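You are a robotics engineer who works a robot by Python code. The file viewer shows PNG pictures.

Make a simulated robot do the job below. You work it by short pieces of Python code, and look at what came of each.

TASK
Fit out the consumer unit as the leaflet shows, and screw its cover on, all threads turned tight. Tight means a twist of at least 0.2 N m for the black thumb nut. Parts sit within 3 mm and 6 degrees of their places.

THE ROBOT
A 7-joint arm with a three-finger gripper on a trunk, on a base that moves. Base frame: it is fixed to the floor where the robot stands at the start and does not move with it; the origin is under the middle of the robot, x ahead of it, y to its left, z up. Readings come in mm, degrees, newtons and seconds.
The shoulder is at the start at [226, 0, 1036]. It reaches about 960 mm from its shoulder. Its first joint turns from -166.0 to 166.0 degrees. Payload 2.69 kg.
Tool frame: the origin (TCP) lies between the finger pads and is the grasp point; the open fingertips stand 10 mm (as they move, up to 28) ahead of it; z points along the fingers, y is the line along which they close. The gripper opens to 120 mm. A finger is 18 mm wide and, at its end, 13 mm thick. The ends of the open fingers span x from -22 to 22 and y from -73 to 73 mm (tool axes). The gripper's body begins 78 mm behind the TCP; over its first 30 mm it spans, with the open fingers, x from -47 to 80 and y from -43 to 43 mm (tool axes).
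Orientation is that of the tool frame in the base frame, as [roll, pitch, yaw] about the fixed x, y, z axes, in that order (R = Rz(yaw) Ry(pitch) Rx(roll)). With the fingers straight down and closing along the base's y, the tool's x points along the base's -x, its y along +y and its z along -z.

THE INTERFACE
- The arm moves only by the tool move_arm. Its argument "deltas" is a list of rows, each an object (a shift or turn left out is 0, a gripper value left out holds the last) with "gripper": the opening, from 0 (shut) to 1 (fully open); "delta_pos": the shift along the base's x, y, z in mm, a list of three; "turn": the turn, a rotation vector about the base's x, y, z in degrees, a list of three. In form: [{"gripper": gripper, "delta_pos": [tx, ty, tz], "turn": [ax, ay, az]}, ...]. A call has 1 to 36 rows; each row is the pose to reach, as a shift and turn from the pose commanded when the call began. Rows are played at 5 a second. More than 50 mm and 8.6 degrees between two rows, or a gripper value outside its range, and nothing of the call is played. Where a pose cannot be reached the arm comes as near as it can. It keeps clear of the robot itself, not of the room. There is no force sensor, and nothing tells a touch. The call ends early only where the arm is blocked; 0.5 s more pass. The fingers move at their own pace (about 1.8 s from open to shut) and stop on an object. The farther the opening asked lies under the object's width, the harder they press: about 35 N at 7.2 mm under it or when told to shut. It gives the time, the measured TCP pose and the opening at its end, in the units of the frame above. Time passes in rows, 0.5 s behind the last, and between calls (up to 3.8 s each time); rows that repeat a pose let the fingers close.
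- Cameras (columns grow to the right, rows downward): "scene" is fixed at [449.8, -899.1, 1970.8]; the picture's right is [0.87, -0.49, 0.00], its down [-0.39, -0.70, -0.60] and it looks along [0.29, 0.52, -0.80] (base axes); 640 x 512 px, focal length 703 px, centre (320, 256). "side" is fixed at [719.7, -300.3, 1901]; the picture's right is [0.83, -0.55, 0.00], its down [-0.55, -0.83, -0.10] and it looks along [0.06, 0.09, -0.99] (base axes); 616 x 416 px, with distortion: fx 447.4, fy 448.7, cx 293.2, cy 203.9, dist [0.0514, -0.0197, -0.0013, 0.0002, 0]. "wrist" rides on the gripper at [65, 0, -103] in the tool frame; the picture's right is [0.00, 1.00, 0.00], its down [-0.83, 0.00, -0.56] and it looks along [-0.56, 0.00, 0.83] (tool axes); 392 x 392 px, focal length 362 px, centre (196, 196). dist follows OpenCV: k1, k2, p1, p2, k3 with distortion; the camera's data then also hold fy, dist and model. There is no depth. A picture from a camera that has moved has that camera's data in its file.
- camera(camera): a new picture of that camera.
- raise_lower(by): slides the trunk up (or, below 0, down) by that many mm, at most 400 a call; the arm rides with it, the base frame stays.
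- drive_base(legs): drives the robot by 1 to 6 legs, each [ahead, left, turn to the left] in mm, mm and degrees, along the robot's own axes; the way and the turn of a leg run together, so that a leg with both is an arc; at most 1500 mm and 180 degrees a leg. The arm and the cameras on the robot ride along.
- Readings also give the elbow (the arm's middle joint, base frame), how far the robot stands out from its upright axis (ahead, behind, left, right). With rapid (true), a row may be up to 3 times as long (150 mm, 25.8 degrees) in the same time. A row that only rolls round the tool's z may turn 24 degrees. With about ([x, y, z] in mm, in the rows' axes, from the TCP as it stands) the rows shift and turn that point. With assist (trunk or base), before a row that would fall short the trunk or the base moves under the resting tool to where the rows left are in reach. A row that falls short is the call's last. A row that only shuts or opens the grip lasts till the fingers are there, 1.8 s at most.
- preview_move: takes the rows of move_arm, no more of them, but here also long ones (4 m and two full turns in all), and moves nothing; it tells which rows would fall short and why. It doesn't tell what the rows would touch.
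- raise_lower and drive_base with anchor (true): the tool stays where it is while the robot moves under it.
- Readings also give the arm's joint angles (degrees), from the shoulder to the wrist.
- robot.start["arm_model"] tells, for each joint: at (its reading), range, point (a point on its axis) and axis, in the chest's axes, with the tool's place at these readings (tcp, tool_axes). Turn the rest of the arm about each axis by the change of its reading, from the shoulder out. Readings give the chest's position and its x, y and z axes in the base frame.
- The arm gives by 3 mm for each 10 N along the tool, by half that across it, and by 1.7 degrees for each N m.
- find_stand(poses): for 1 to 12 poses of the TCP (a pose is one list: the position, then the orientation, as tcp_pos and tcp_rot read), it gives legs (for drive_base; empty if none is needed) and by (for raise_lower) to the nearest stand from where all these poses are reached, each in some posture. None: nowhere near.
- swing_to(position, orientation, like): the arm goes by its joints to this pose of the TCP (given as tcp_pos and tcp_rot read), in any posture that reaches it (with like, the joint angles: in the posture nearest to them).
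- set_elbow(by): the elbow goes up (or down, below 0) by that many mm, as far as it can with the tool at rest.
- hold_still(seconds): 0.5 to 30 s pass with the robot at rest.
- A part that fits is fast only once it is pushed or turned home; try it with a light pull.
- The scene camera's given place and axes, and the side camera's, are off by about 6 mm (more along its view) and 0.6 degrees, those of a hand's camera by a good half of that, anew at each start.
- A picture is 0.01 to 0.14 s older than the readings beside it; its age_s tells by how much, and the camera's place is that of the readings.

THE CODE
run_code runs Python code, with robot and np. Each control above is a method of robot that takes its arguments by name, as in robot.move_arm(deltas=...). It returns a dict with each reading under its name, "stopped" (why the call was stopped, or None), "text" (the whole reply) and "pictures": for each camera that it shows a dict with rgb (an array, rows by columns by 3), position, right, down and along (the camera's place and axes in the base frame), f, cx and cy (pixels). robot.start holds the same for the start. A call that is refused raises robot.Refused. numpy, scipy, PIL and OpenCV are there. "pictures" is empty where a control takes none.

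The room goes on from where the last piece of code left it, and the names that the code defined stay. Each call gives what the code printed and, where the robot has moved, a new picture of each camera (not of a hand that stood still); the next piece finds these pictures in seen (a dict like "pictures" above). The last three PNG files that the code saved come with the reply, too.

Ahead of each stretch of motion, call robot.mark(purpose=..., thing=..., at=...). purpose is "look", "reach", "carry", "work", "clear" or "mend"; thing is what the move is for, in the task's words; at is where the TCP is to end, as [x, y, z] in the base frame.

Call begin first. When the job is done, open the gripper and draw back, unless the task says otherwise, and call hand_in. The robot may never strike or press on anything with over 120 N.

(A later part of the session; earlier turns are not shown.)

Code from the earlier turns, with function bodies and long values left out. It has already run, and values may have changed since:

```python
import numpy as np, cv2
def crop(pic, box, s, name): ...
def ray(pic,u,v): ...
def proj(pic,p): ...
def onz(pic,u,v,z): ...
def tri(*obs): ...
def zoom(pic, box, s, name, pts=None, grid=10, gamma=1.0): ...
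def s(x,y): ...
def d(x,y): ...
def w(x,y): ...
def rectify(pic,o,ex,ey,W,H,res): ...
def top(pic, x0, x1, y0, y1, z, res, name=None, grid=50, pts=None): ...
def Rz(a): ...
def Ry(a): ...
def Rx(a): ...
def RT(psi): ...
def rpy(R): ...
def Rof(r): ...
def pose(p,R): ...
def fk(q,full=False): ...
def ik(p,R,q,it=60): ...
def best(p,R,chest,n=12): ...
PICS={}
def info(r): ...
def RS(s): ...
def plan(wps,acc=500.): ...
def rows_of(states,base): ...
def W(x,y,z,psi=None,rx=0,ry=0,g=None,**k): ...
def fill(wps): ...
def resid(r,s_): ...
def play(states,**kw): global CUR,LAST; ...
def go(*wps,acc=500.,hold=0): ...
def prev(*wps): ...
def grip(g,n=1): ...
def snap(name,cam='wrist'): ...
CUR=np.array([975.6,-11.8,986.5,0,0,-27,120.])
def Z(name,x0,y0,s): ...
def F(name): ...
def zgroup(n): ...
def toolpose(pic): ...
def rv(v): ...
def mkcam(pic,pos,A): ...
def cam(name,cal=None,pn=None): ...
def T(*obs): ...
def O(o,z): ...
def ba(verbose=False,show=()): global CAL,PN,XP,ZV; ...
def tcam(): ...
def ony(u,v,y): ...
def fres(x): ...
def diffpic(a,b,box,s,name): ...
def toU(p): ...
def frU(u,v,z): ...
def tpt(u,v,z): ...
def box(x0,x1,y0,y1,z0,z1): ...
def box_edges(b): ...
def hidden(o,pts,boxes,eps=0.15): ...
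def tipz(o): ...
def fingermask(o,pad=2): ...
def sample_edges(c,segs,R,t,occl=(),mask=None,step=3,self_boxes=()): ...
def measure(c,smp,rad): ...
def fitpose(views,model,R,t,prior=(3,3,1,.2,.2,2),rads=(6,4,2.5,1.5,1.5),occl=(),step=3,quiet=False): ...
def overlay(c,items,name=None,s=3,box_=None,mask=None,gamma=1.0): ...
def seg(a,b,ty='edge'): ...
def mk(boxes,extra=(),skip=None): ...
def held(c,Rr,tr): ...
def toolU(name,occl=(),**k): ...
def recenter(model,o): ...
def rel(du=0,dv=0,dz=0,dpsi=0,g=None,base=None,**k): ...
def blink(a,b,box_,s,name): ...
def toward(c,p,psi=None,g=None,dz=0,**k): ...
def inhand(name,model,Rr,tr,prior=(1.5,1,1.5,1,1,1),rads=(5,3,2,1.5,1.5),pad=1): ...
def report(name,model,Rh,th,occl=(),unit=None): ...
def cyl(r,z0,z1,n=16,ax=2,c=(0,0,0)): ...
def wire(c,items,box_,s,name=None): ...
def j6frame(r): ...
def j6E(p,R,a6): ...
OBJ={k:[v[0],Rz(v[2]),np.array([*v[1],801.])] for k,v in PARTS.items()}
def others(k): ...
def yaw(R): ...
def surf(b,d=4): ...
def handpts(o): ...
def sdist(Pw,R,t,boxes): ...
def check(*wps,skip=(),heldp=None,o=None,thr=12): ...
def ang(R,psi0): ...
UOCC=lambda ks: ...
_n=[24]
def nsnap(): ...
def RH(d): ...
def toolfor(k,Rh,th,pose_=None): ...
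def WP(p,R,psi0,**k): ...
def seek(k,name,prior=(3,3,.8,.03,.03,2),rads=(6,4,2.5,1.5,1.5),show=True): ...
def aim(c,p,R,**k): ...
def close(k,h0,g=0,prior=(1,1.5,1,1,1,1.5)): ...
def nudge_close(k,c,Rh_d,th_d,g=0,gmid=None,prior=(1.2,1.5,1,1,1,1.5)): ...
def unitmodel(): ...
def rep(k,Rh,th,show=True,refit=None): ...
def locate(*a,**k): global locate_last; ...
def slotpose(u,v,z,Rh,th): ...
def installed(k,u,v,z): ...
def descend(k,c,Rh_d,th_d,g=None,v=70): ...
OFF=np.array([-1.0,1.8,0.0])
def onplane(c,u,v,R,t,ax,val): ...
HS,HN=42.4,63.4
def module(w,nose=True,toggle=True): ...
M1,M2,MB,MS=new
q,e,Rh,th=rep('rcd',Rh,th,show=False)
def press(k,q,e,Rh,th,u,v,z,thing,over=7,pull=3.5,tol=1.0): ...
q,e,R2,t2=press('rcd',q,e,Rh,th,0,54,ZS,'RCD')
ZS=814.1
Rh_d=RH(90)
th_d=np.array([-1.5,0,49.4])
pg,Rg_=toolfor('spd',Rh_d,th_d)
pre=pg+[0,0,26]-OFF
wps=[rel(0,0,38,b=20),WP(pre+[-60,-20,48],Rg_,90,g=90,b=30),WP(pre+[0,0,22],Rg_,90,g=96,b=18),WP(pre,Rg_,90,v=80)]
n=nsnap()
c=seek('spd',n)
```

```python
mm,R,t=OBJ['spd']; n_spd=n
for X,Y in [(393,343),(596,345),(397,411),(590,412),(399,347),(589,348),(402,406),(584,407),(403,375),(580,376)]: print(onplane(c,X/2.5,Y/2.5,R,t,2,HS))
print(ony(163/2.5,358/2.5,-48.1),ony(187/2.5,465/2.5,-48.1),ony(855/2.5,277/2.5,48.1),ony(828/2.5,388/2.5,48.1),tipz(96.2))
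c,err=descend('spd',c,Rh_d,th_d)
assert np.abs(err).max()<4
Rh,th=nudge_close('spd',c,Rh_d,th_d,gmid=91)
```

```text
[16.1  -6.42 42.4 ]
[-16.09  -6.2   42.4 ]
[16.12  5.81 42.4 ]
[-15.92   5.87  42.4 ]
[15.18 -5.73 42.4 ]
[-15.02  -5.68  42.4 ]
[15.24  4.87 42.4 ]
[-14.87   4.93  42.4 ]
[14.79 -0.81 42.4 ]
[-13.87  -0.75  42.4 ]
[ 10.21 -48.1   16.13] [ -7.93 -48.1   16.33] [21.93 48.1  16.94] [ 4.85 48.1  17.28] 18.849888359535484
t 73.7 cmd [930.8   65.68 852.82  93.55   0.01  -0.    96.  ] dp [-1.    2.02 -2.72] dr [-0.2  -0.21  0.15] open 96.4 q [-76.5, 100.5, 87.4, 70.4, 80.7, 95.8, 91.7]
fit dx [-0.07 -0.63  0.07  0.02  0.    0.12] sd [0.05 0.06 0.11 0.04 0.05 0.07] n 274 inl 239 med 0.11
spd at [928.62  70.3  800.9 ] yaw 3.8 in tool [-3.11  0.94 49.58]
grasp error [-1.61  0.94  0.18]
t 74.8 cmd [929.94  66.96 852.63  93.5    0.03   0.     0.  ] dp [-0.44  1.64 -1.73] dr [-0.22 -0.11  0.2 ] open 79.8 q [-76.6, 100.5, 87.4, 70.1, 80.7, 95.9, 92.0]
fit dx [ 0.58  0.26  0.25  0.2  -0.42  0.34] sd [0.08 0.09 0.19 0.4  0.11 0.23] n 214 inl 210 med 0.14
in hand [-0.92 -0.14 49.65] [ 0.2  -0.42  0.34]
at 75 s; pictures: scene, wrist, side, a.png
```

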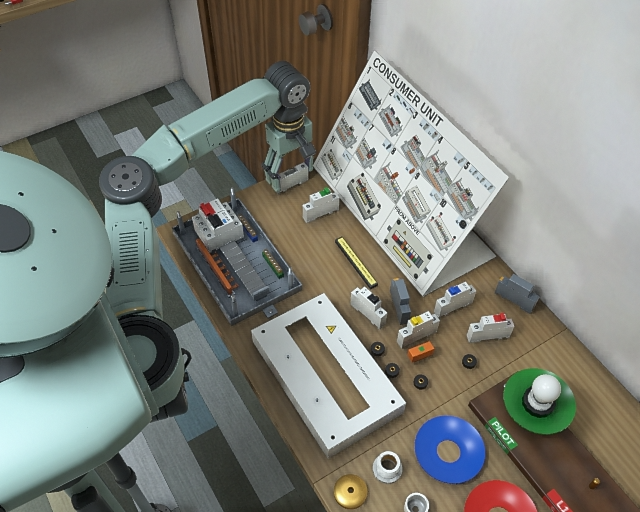

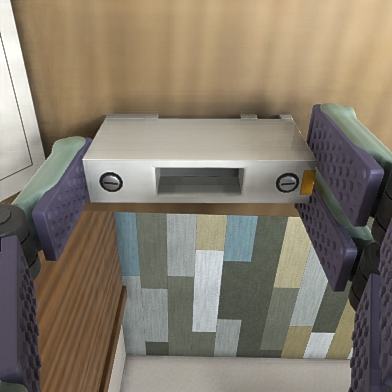

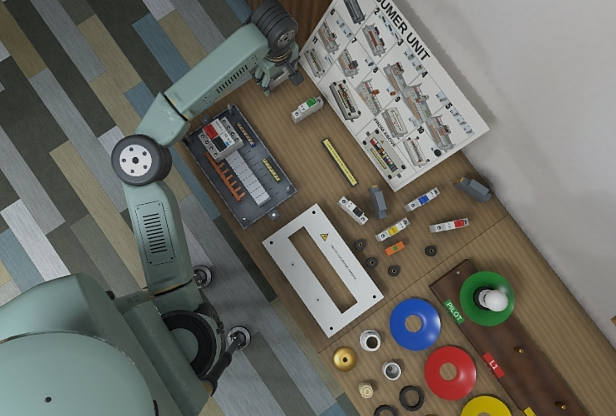

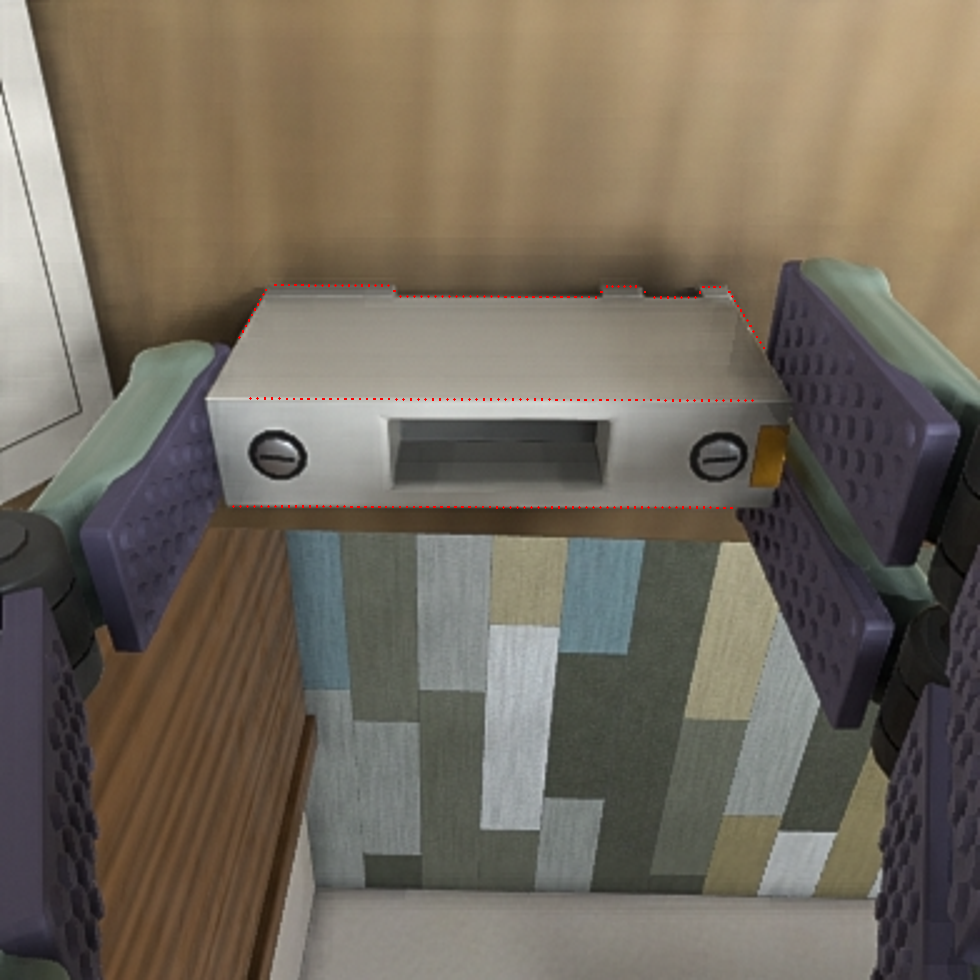

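```python
OFF=np.array([-1.8,1.5,-0.8])
ph,Rt_=slotpose(-1.5,22,836,Rh,th); ph=ph-OFF; ps=ang(Rt_,90)[0]-0.2
pm=slotpose(105,22,880,Rh,th)[0]
wps=[rel(-12,0,80,b=35,v=180),W(*pm,ps,b=35),W(ph[0],ph[1],ph[2]+22,ps,b=18,v=160),W(*ph,ps,v=60)]
check(*wps,skip=('table','spd'),heldp=(MS,Rh,th),o=80,thr=15)
robot.mark(purpose='carry',thing='surge protector base',at=list(slotpose(0,27,ZS,Rh,th)[0]))
r=go(*wps)
q,e,Rh,th=rep('spd',Rh,th,refit=(.7,.7,.7,.5,.5,.5))
```

```text
clearance {'rcd': (3.6, [749.0, -40.0, 912.0]), 'bus': (9.5, [727.0, -41.0, 886.0])}
t 77.5 cmd [727.39 -40.61 886.46  92.14   0.     0.     0.  ] dp [-3.09  1.61 -2.06] dr [0.1  0.1  0.36] open 79.8 q [-110.2, 102.5, 74.3, 119.6, 71.2, 97.2, 75.2]
fit dx [ 0.27  0.17 -0.74  0.09 -0.4   0.1 ] sd [0.1  0.12 0.23 0.33 0.11 0.19] n 213 inl 190 med 0.17
in hand [-0.65  0.03 48.91] [ 0.09 -0.4   0.1 ]
fit dx [-0.36  0.81  0.8  -0.07  0.09 -0.06] sd [0.06 0.06 0.06 0.04 0.05 0.04] n 588 inl 527 med 0.24
tool in unit [ -1.78  20.73 883.47] psi,ry,rx [90.66 -0.09  0.03] | reading [ -2.11  21.55 884.27]
PART in unit [ -1.84  21.46 834.56] yaw,ry,rx [ 0.23 -0.25  0.92]
at 77 s; pictures: scene, wrist, side, a.png
```

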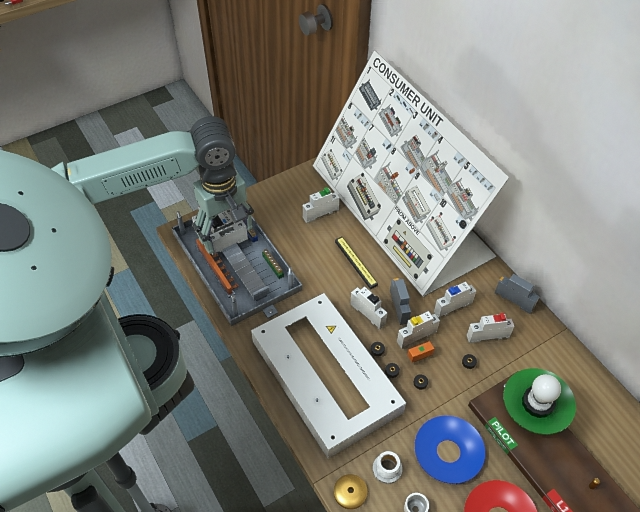

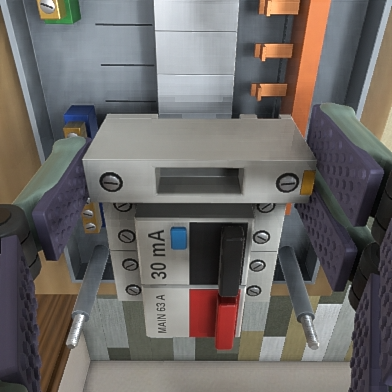

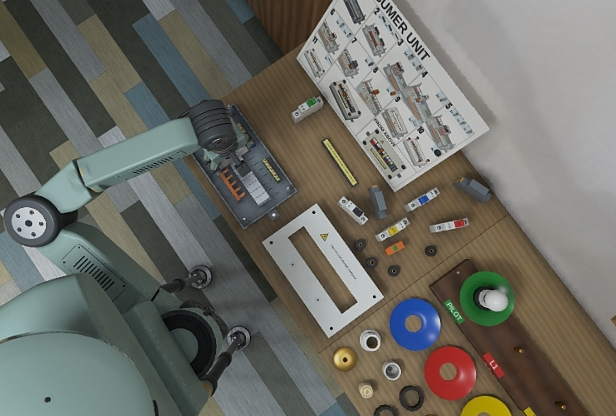

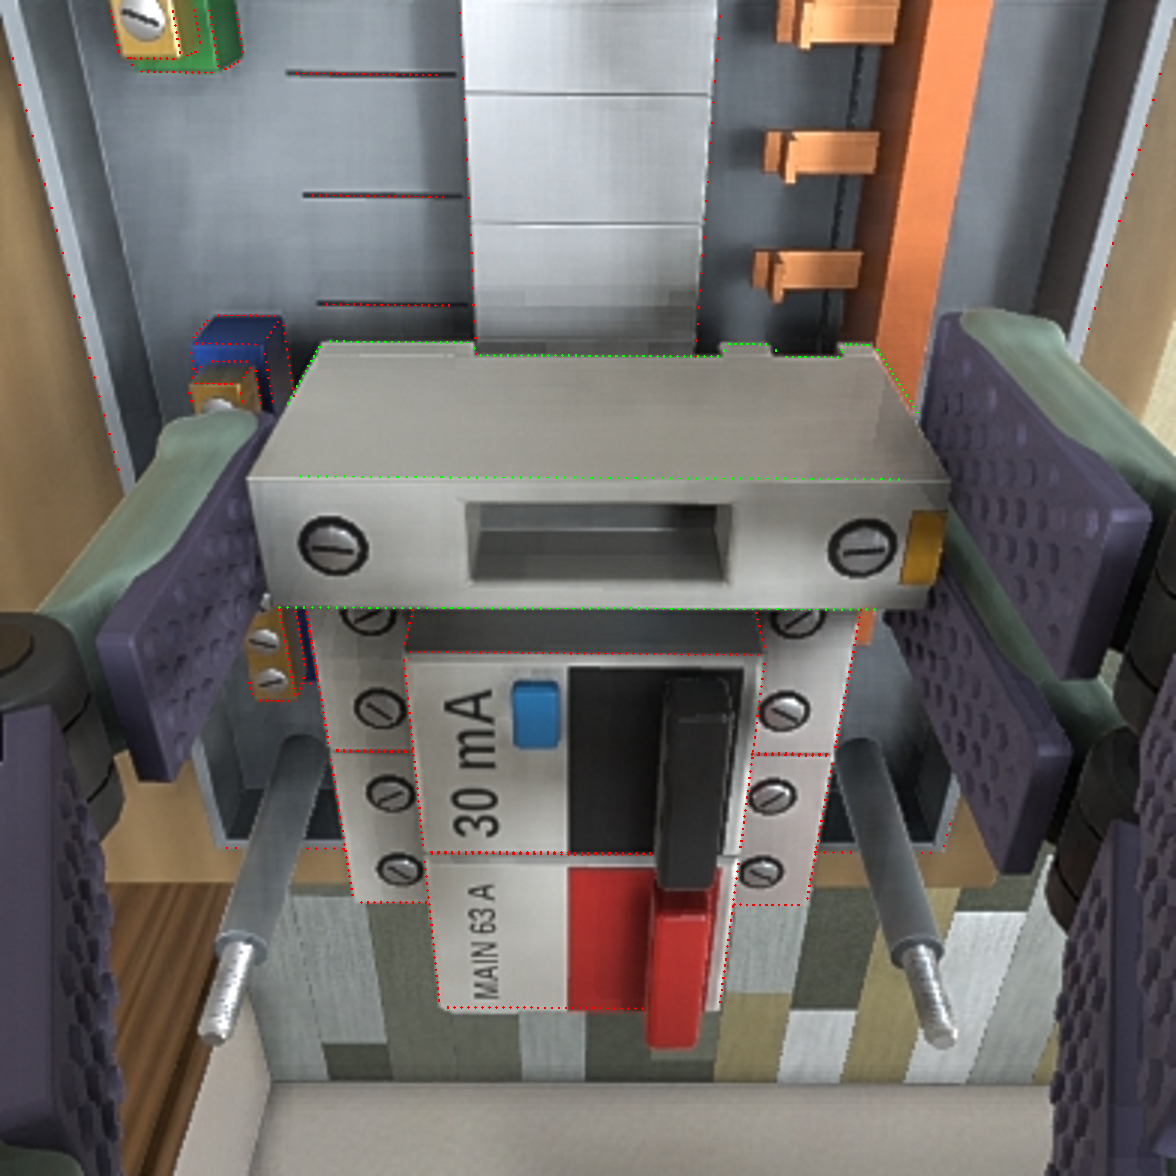

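```python
Rh,th=inhand('w%d'%_n[0],MS,RH(90),[-0.9,-0.2,49.5],prior=(.5,.5,.4,.2,.2,.3))
q,e=report('w%d'%_n[0],MS,Rh,th,unit=unitmodel())
r=go(rel((-1.5-q[0])*0.5,25.4-q[1],822.0-q[2],-e[0]*0.7,v=25))
q,e,Rh,th=rep('spd',Rh,th,refit=(.4,.4,.4,.2,.2,.3))
```

```text
fit dx [-0.01  0.02  0.48 -0.04  0.07  0.18] sd [0.08 0.08 0.17 0.17 0.11 0.11] n 211 inl 183 med 0.15
in hand [-0.91 -0.18 49.98] [-0.04  0.07  0.18]
fit dx [-0.36  0.81  0.8  -0.07  0.09 -0.06] sd [0.06 0.06 0.06 0.04 0.05 0.04] n 588 inl 527 med 0.24
tool in unit [ -1.78  20.73 883.47] psi,ry,rx [90.66 -0.09  0.03] | reading [ -2.11  21.55 884.27]
PART in unit [ -1.63  21.72 833.49] yaw,ry,rx [0.49 0.07 0.02]
t 78.5 cmd [727.33 -36.93 874.96  91.8    0.     0.     0.  ] dp [-0.83  2.13 -1.46] dr [-0.   0.   0.2] open 79.8 q [-110.3, 101.5, 75.7, 119.5, 72.7, 96.6, 76.3]
fit dx [-0.09 -0.    0.3  -0.02  0.1   0.04] sd [0.08 0.09 0.18 0.17 0.1  0.11] n 212 inl 182 med 0.21
in hand [-0.99 -0.19 50.29] [-0.02  0.1   0.04]
fit dx [ 0.71  0.1   1.01 -0.03  0.08  0.04] sd [0.04 0.05 0.05 0.04 0.04 0.04] n 578 inl 503 med 0.23
tool in unit [ -1.38  25.65 872.26] psi,ry,rx [90.11 -0.   -0.02] | reading [ -0.67  25.72 873.28]
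PART in unit [ -1.18  26.65 821.98] yaw,ry,rx [-0.1   0.04 -0.17]
at 79 s; pictures: scene, wrist, side, a.png
```

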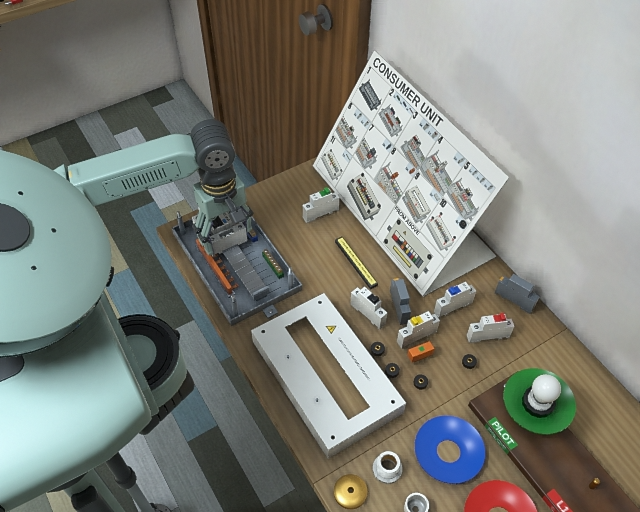

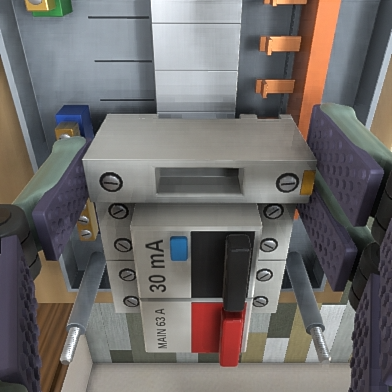

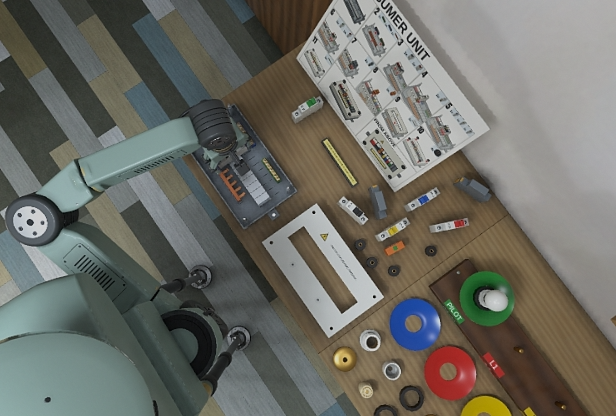

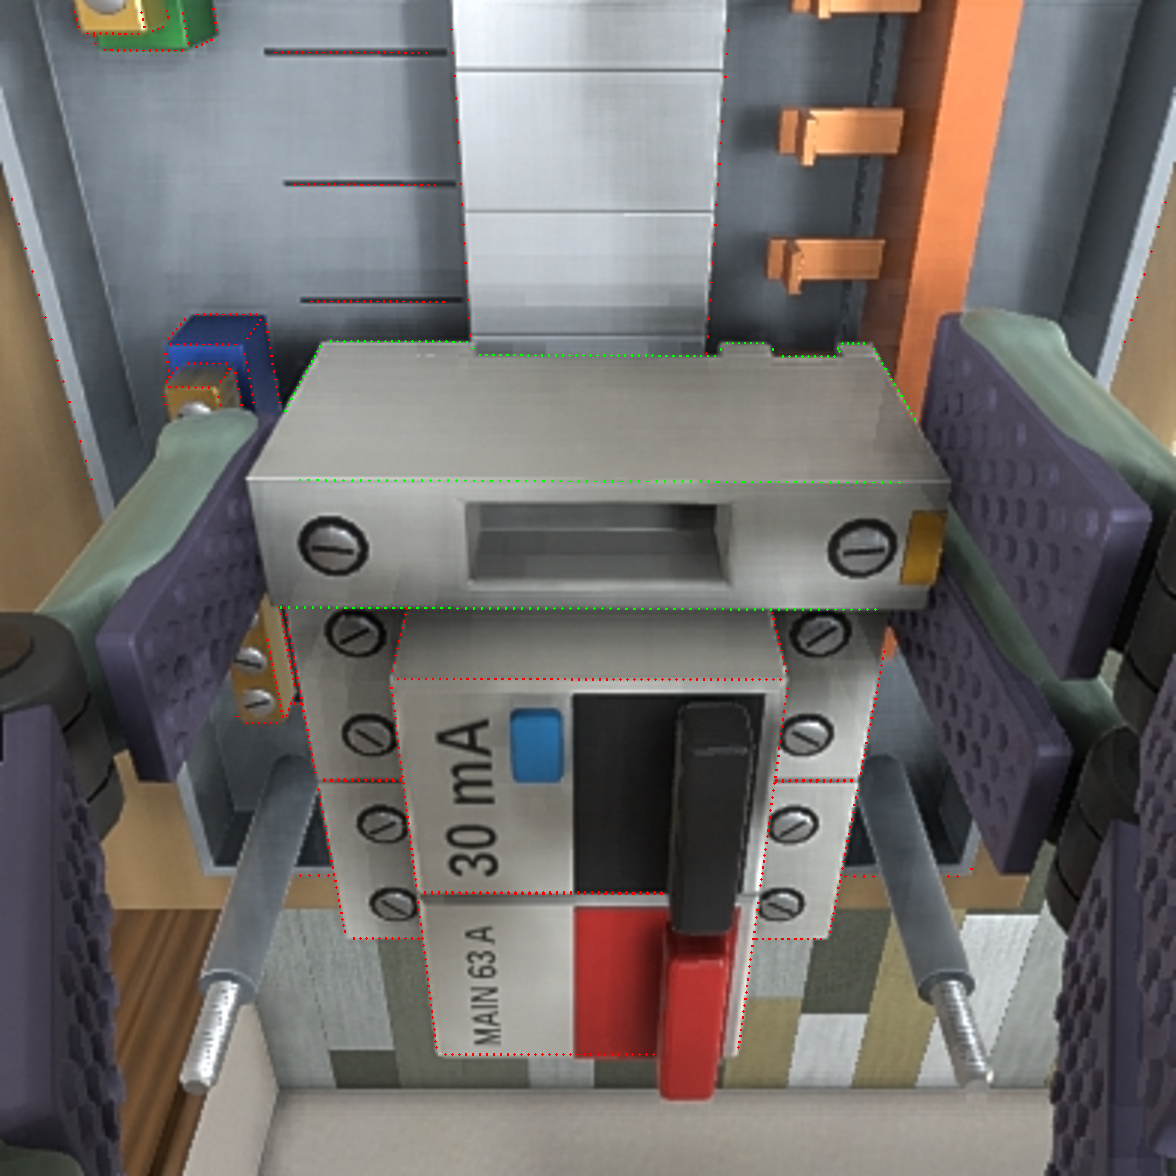

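```python
q,e,R2,t2=press('spd',q,e,Rh,th,0.1,27,ZS,'surge protector base')
```

```text
t 79.7 cmd [728.59 -36.53 860.09  91.87   0.     0.     0.  ] dp [-1.39  2.03  5.01] dr [0.19 0.21 0.33] open 79.8 q [-109.9, 101.0, 76.8, 119.9, 73.9, 96.0, 75.8]
fit dx [ 0.   -0.    0.5   0.42  0.51  0.24] sd [0.1  0.09 0.22 0.37 0.13 0.22] n 212 inl 202 med 0.29
in hand [-0.99 -0.19 50.79] [0.42 0.51 0.24]
fit dx [ 0.13  0.62  1.03 -0.04  0.14 -0.01] sd [0.03 0.05 0.05 0.04 0.04 0.04] n 603 inl 515 med 0.27
tool in unit [ -0.22  25.67 863.8 ] psi,ry,rx [90.37 -0.25  0.07] | reading [ -0.07  26.28 864.83]
PART in unit [ -0.1   26.89 813.02] yaw,ry,rx [-0.09 -0.29 -0.43]
t 80.5 cmd [728.59 -36.53 870.59  91.87   0.     0.     0.  ] dp [-2.39  0.33 -1.89] dr [-0.21  0.19  0.13] open 79.8 q [-110.1, 101.2, 76.2, 119.6, 73.1, 96.3, 76.1]
fit dx [-0.14 -0.03 -0.24 -0.16 -0.34 -0.  ] sd [0.09 0.09 0.21 0.35 0.11 0.2 ] n 215 inl 187 med 0.18
in hand [-1.13 -0.22 50.55] [-0.16 -0.34 -0.  ]
fit dx [-0.67  0.06  1.33 -0.1   0.19 -0.07] sd [0.04 0.05 0.05 0.04 0.04 0.04] n 584 inl 493 med 0.22
tool in unit [ -0.36  25.34 867.76] psi,ry,rx [90.24  0.07  0.02] | reading [ -1.04  25.42 869.09]
PART in unit [ -0.17  26.41 817.21] yaw,ry,rx [-0.22 -0.17 -0.41]
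rise under pull 4.18
at 81 s; pictures: scene, wrist, side, a.png
```

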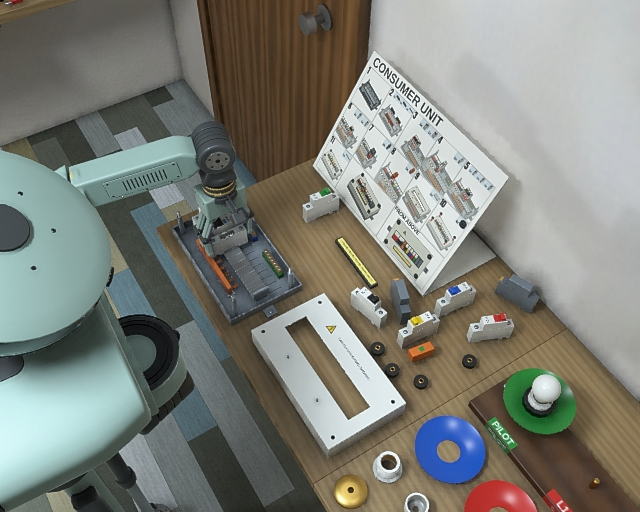

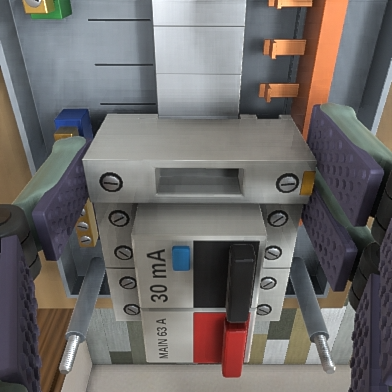

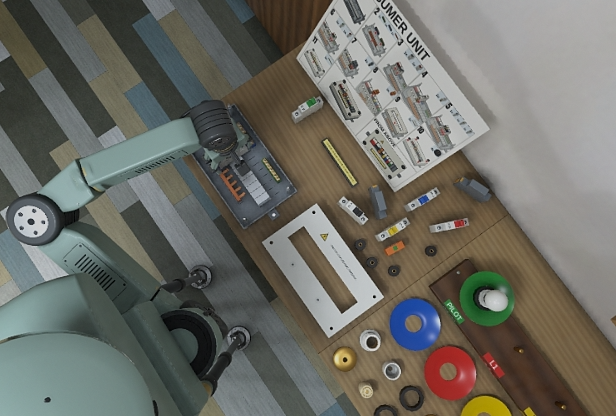

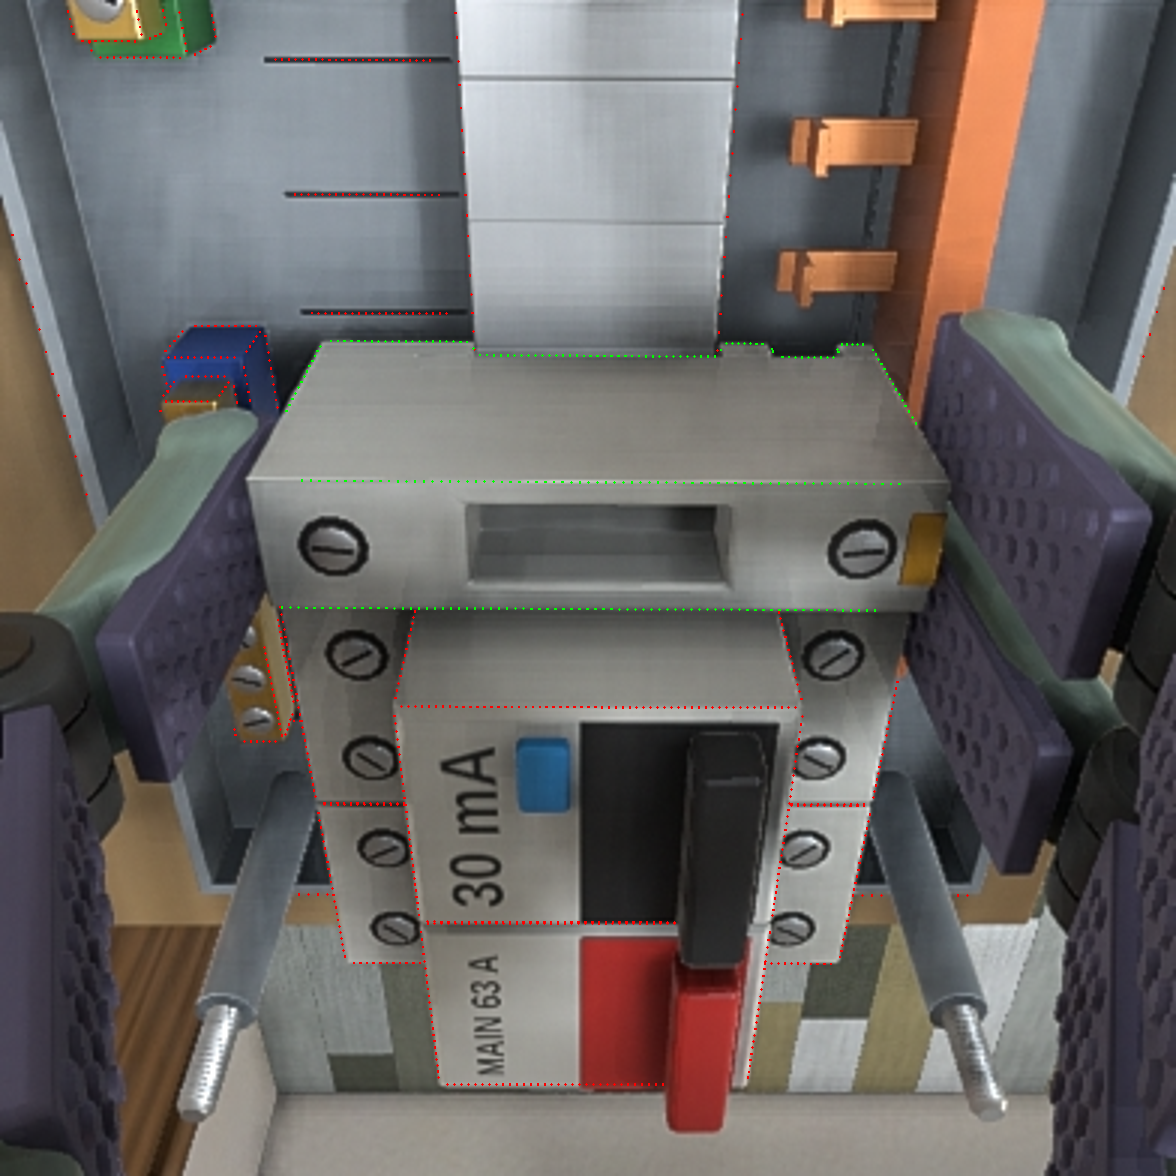

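```python
robot.mark(purpose='mend',thing='surge protector base',at=list(slotpose(0,27,ZS,Rh,th)[0]))
zn=CUR[2]-4.0
r=go(rel(0,0.5,-4-12,v=18))
q,e,R2,t2=rep('spd',Rh,th,refit=(.4,.4,.4,.3,.3,.3))
zoom(PICS['w%d'%_n[0]],(50,70,340,280),5,'b.png')
```

```text
t 81.7 cmd [728.58 -36.03 854.59  91.87   0.     0.     0.  ] dp [-0.68  0.43  8.91] dr [ 0.   -0.    0.13] open 79.8 q [-110.0, 100.8, 76.9, 119.8, 74.0, 95.9, 76.1]
fit dx [ 0.   -0.1  -0.08  0.02 -0.27  0.06] sd [0.08 0.08 0.17 0.23 0.11 0.14] n 215 inl 188 med 0.23
in hand [-0.99 -0.29 50.2 ] [ 0.02 -0.27  0.06]
fit dx [ 1.12  0.15 -0.28 -0.11  0.11 -0.09] sd [0.03 0.04 0.05 0.04 0.04 0.04] n 606 inl 521 med 0.23
tool in unit [ -0.44  25.87 863.36] psi,ry,rx [90.2  -0.09 -0.13] | reading [  0.68  25.99 863.08]
PART in unit [ -0.04  26.95 813.16] yaw,ry,rx [-0.08 -0.09  0.19]
at 82 s; pictures: scene, wrist, side, a.png, b.png
```

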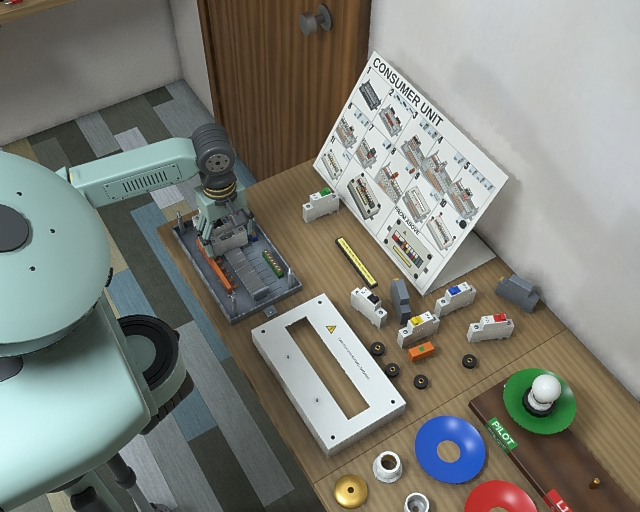

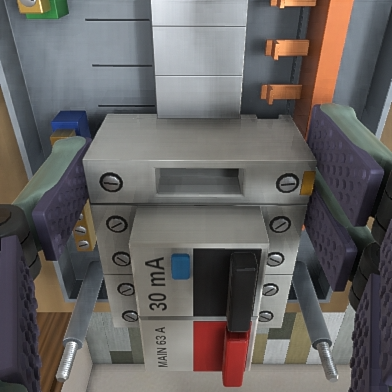

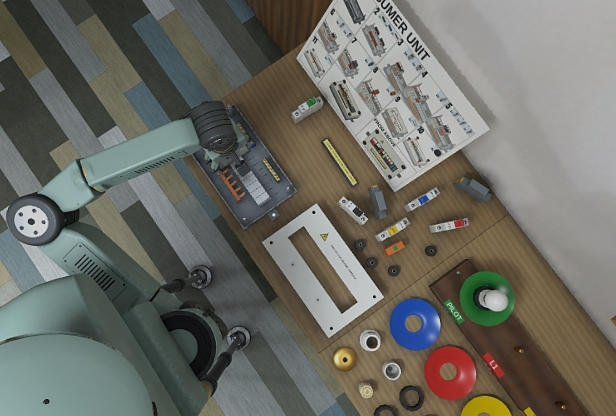

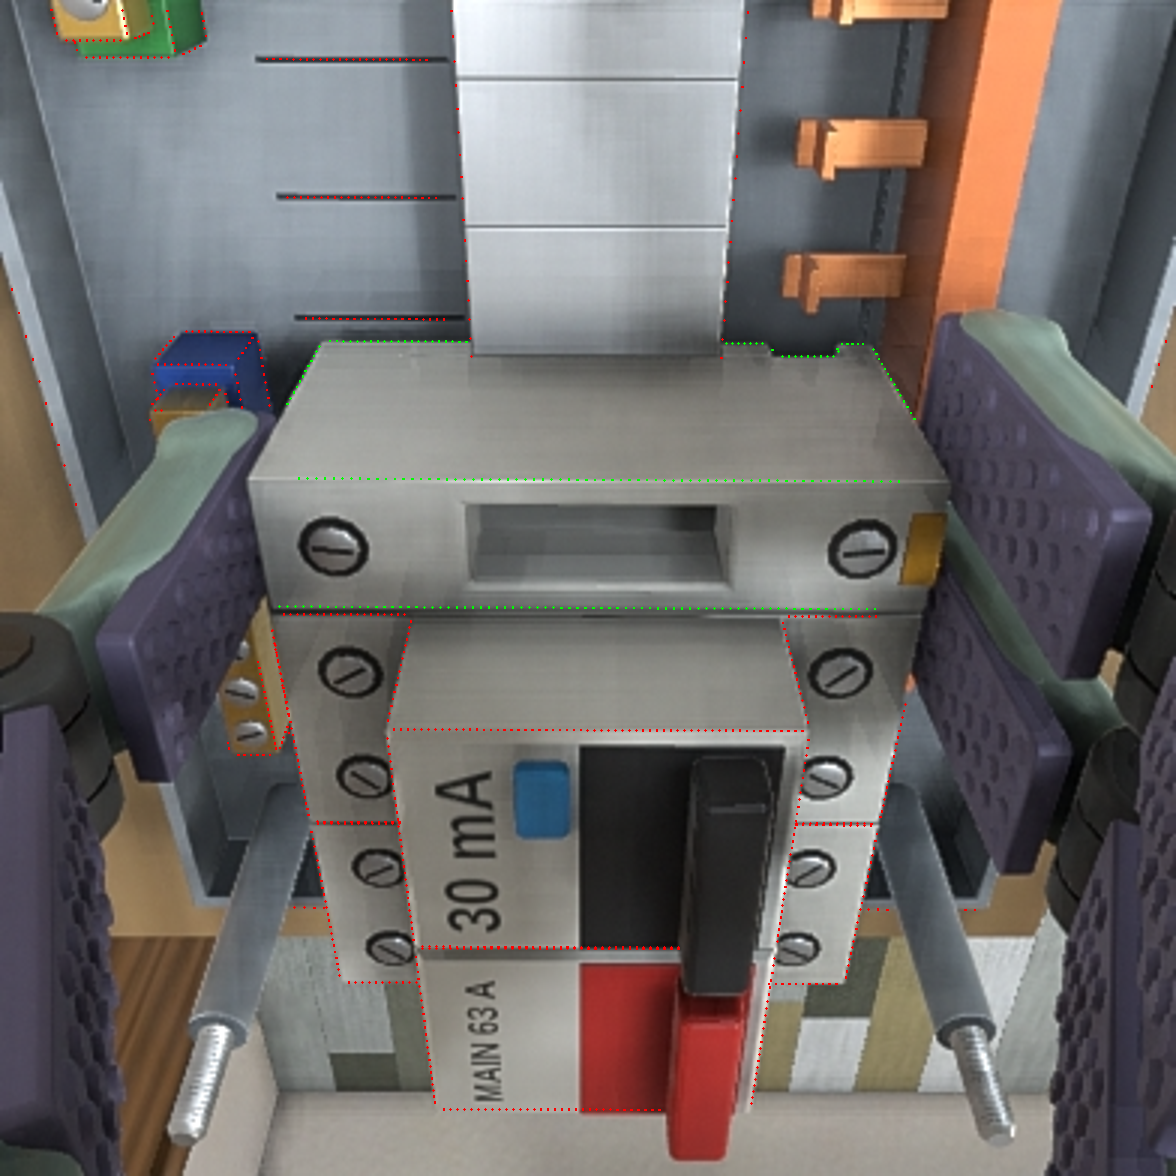

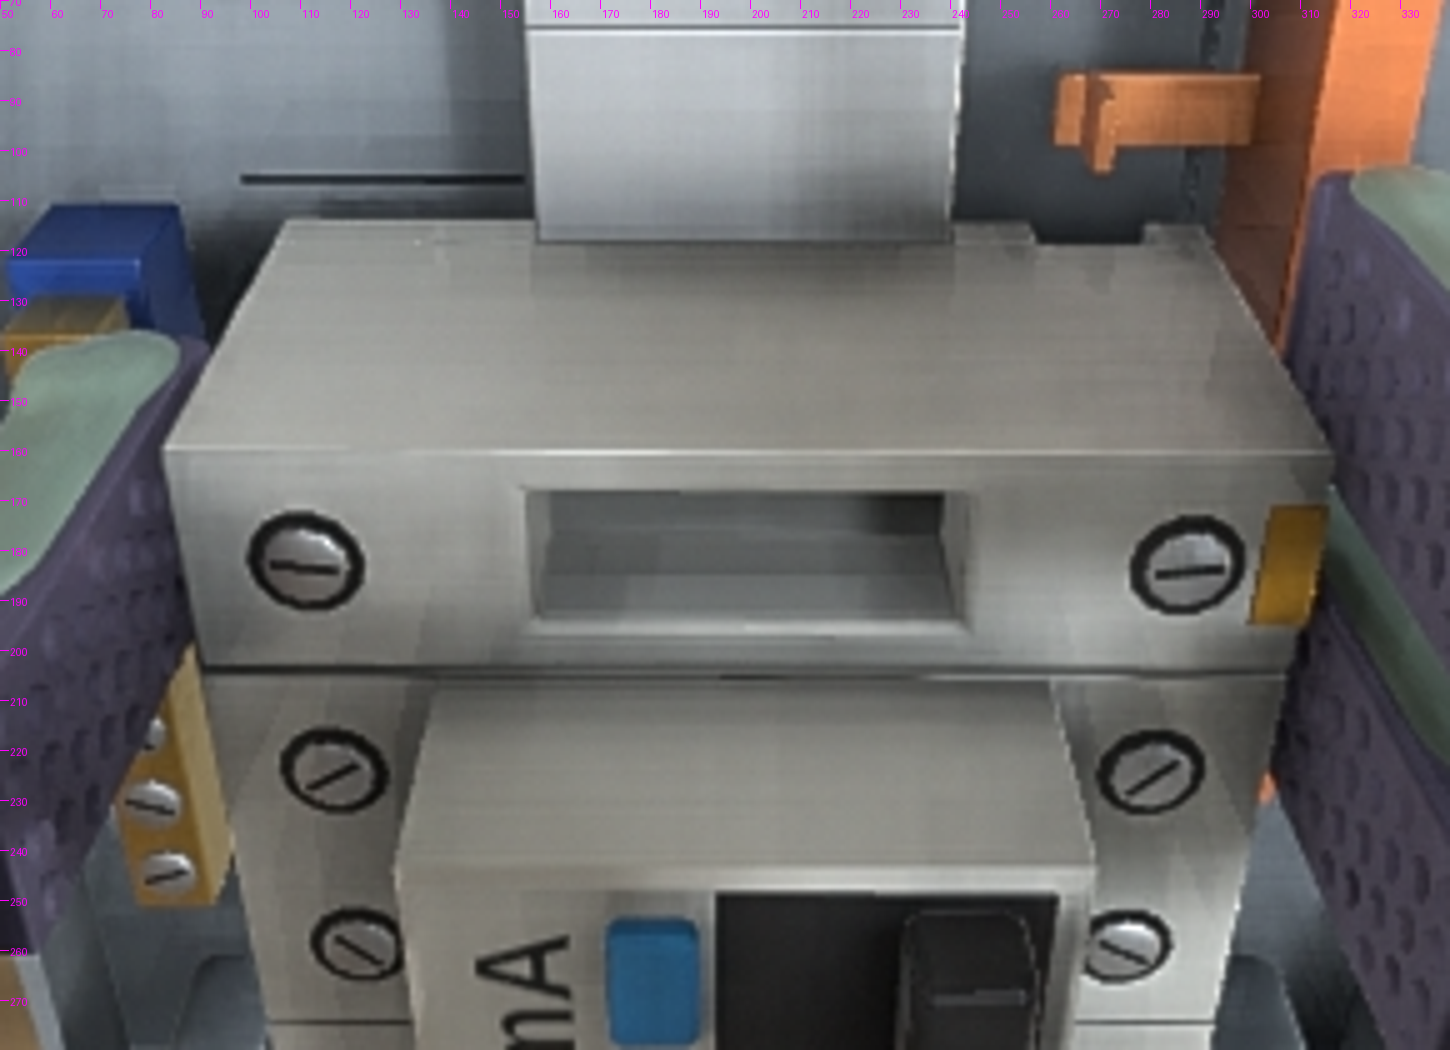

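```python
r=go(rel(0,0,869.8-CUR[2],v=30))
q1=q; q,e,R2,t2=rep('spd',R2,t2,show=False); print(q-q1)
```

```text
t 82.6 cmd [728.58 -36.03 869.8   91.87   0.     0.     0.  ] dp [-2.08  1.73 -3.4 ] dr [-0.21  0.29  0.13] open 79.8 q [-110.1, 101.1, 76.4, 119.5, 73.3, 96.3, 76.2]
fit dx [ 0.18  0.87  0.11 -0.1   0.2  -0.12] sd [0.04 0.05 0.05 0.04 0.04 0.04] n 583 inl 501 med 0.27
tool in unit [ -0.39  26.4  866.3 ] psi,ry,rx [90.24  0.13  0.09] | reading [ -0.18  27.27 866.41]
PART in unit [ -0.18  27.29 816.09] yaw,ry,rx [-0.03  0.13 -0.03]
[-0.15  0.34  2.93]
at 83 s; pictures: scene, wrist, side
```

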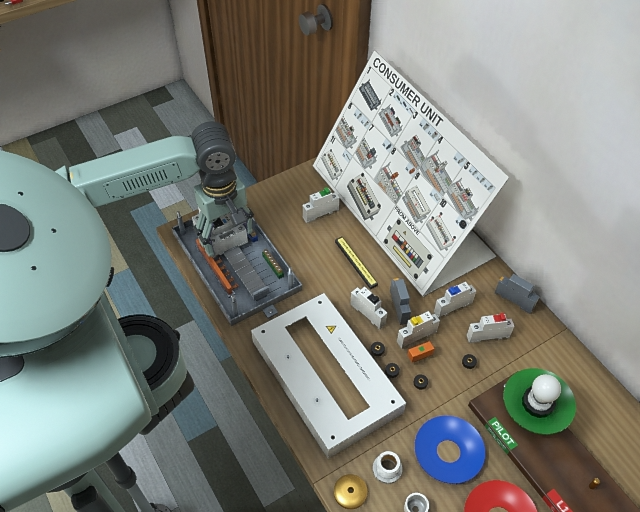

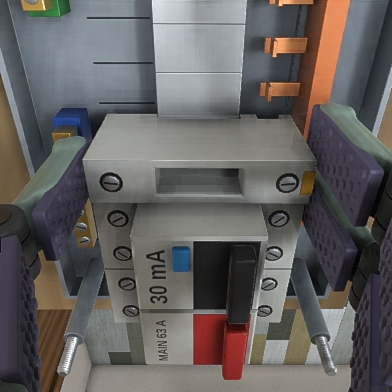

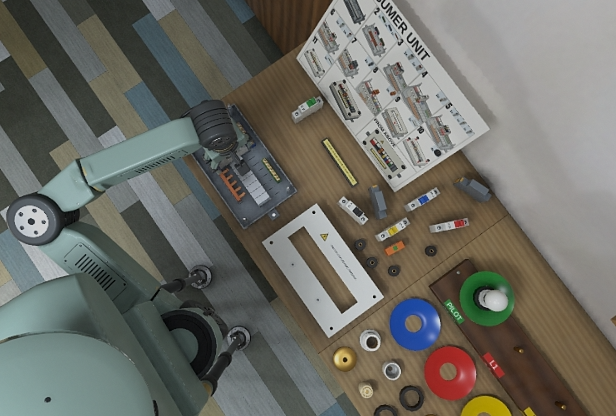

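```python
def shift(a,b,bx):
    A=cv2.cvtColor(PICS[a]['rgb'],cv2.COLOR_RGB2GRAY).astype(np.float32); B=cv2.cvtColor(PICS[b]['rgb'],cv2.COLOR_RGB2GRAY).astype(np.float32)
    T_=A[bx[1]:bx[3],bx[0]:bx[2]]; Wm=np.float32([[1,0,bx[0]],[0,1,bx[1]]])
    try:
        _,Wm=cv2.findTransformECC(T_,B,Wm,cv2.MOTION_TRANSLATION,(3,100,1e-6),None,1)
    except cv2.error: return None
    return (Wm[:,2]-bx[:2]).round(2)
N=_n[0]; print(N)
for k in range(N-6,N+1):
    print(k,PICS['w%d'%k]['cmd'][:3],[shift('w%d'%(N-5),'w%d'%k,b) for b in [(97,170,125,195),(272,170,300,196),(30,190,70,250),(325,120,380,220)]])
blink('w%d'%(N-3),'w%d'%(N-1),(200,90,340,260),5.5,'a.png')
blink('w%d'%(N-3),'w%d'%(N-1),(60,90,200,260),5.5,'b.png')
```

```text
51
45 [929.94  66.96 852.63] [array([ 0.05, -0.01]), array([-0.05,  0.16]), array([0.11, 0.08]), array([0.16, 0.14])]
46 [727.39 -40.61 886.46] [array([0., 0.]), array([0., 0.]), array([0., 0.]), array([0., 0.])]
47 [727.33 -36.93 874.96] [array([0.02, 0.02]), array([-0.05,  0.03]), array([0.04, 0.07]), array([0.02, 0.2 ])]
48 [728.59 -36.53 860.09] [array([-0.21,  0.19]), array([-0.13,  0.23]), array([-0.45,  0.31]), array([0.31, 0.53])]
49 [728.59 -36.53 870.59] [array([-0.02,  0.24]), array([-0.11,  0.44]), array([-0.12,  0.19]), array([0.06, 0.3 ])]
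50 [728.58 -36.03 854.59] [array([0.07, 0.34]), array([0.04, 0.42]), array([-0.22,  0.28]), array([0.21, 0.6 ])]
51 [728.58 -36.03 869.8 ] [array([0.05, 0.34]), array([-0.02,  0.4 ]), array([-0.12,  0.21]), array([0.02, 0.35])]
at 83 s; pictures: a.png, b.png
```

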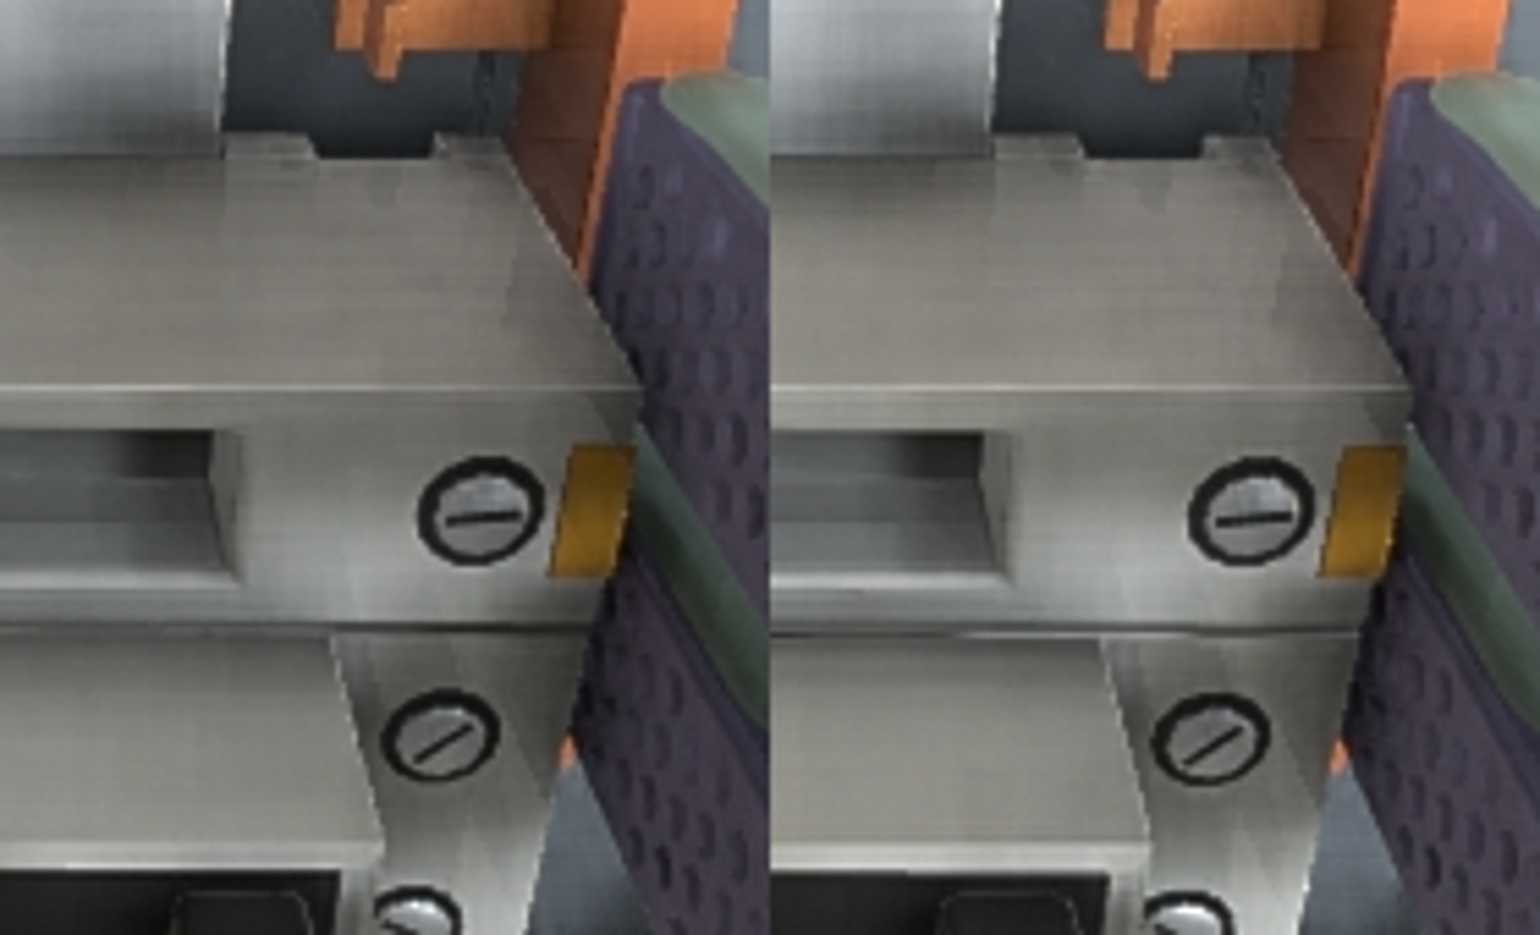

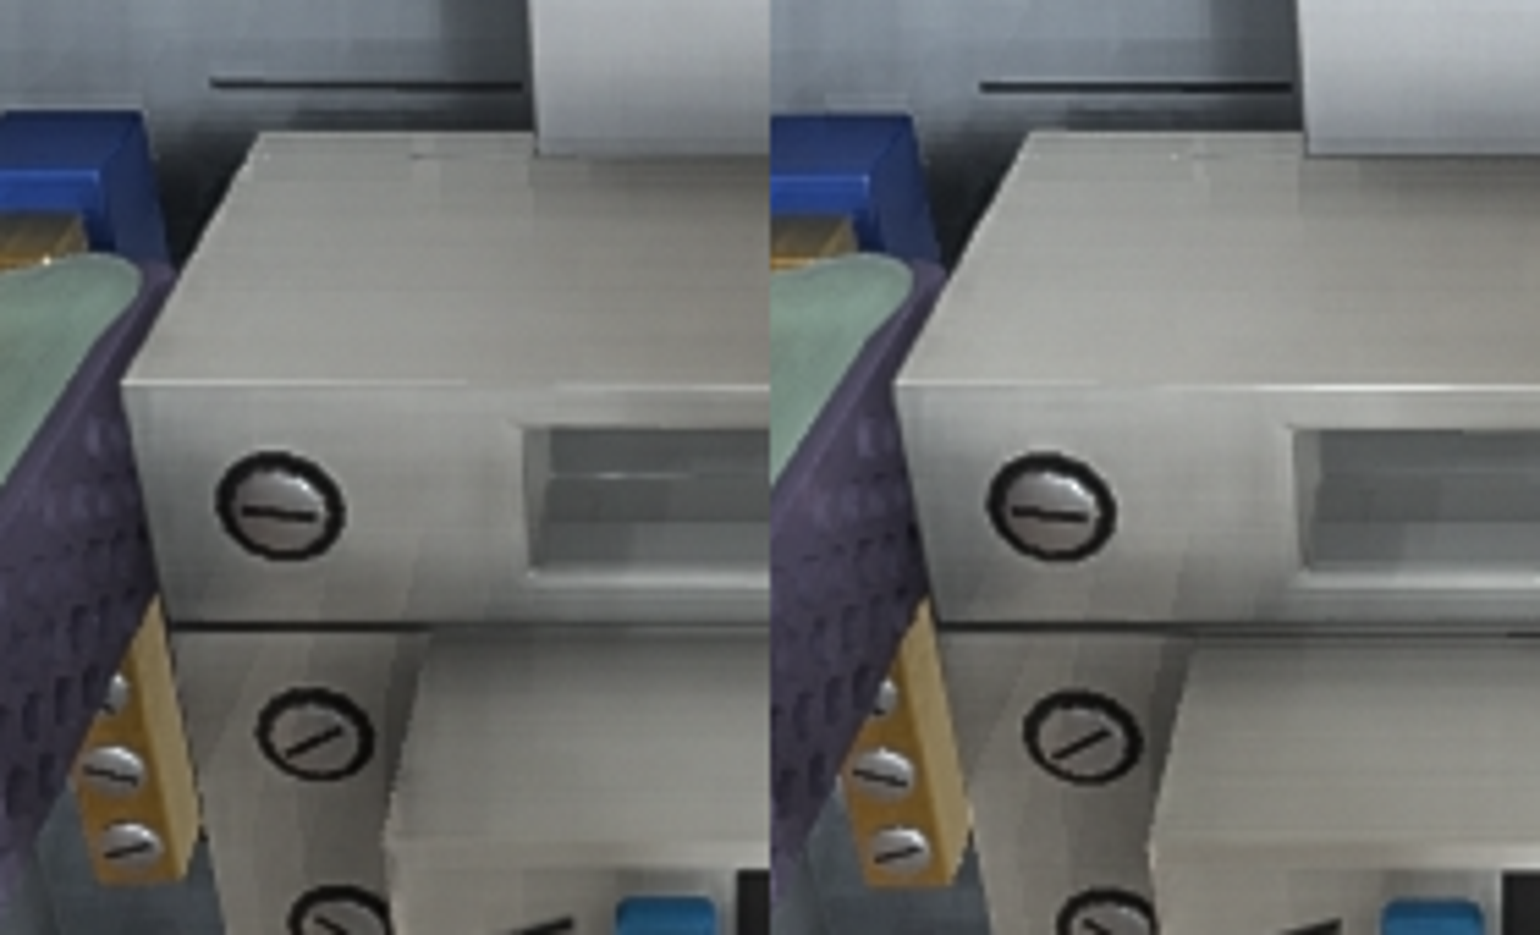

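```python
r=go(rel(0,0,866.2-15-CUR[2],v=18))
q0_,e,R2,t2=rep('spd',R2,t2,show=False)
r=go(rel(0,0,865.5-CUR[2],v=30,b=2),rel(0,0,867.9-CUR[2],v=6))
q,e,R2,t2=rep('spd',R2,t2,show=False); print(q-q0_)
```

```text
t 84.1 cmd [728.58 -36.03 851.2   91.87   0.     0.     0.  ] dp [-2.18  0.93 11.4 ] dr [ 0.21 -0.29  0.13] open 79.8 q [-110.2, 100.6, 77.0, 120.1, 74.4, 95.6, 76.1]
fit dx [ 0.07 -0.18  0.55 -0.09  0.12 -0.07] sd [0.03 0.05 0.05 0.04 0.05 0.04] n 579 inl 474 med 0.27
tool in unit [ -0.57  25.92 861.76] psi,ry,rx [90.19 -0.28 -0.36] | reading [ -0.5   25.74 862.31]
PART in unit [  0.04  27.16 811.56] yaw,ry,rx [-0.09 -0.32  0.38]
t 85.4 cmd [728.58 -36.03 867.9   91.87   0.     0.     0.  ] dp [-2.38  1.03 -3.3 ] dr [-0.3   0.09  0.23] open 79.8 q [-110.2, 100.7, 76.6, 119.8, 73.7, 96.0, 76.3]
fit dx [-0.37 -0.25  1.15 -0.13  0.21 -0.05] sd [0.03 0.04 0.05 0.04 0.04 0.04] n 596 inl 508 med 0.22
tool in unit [ -0.43  26.47 862.92] psi,ry,rx [90.27  0.18 -0.1 ] | reading [ -0.81  26.23 864.07]
PART in unit [ -0.06  27.3  812.72] yaw,ry,rx [-0.   -0.06 -0.09]
[-0.09  0.14  1.16]
at 85 s; pictures: scene, wrist, side
```

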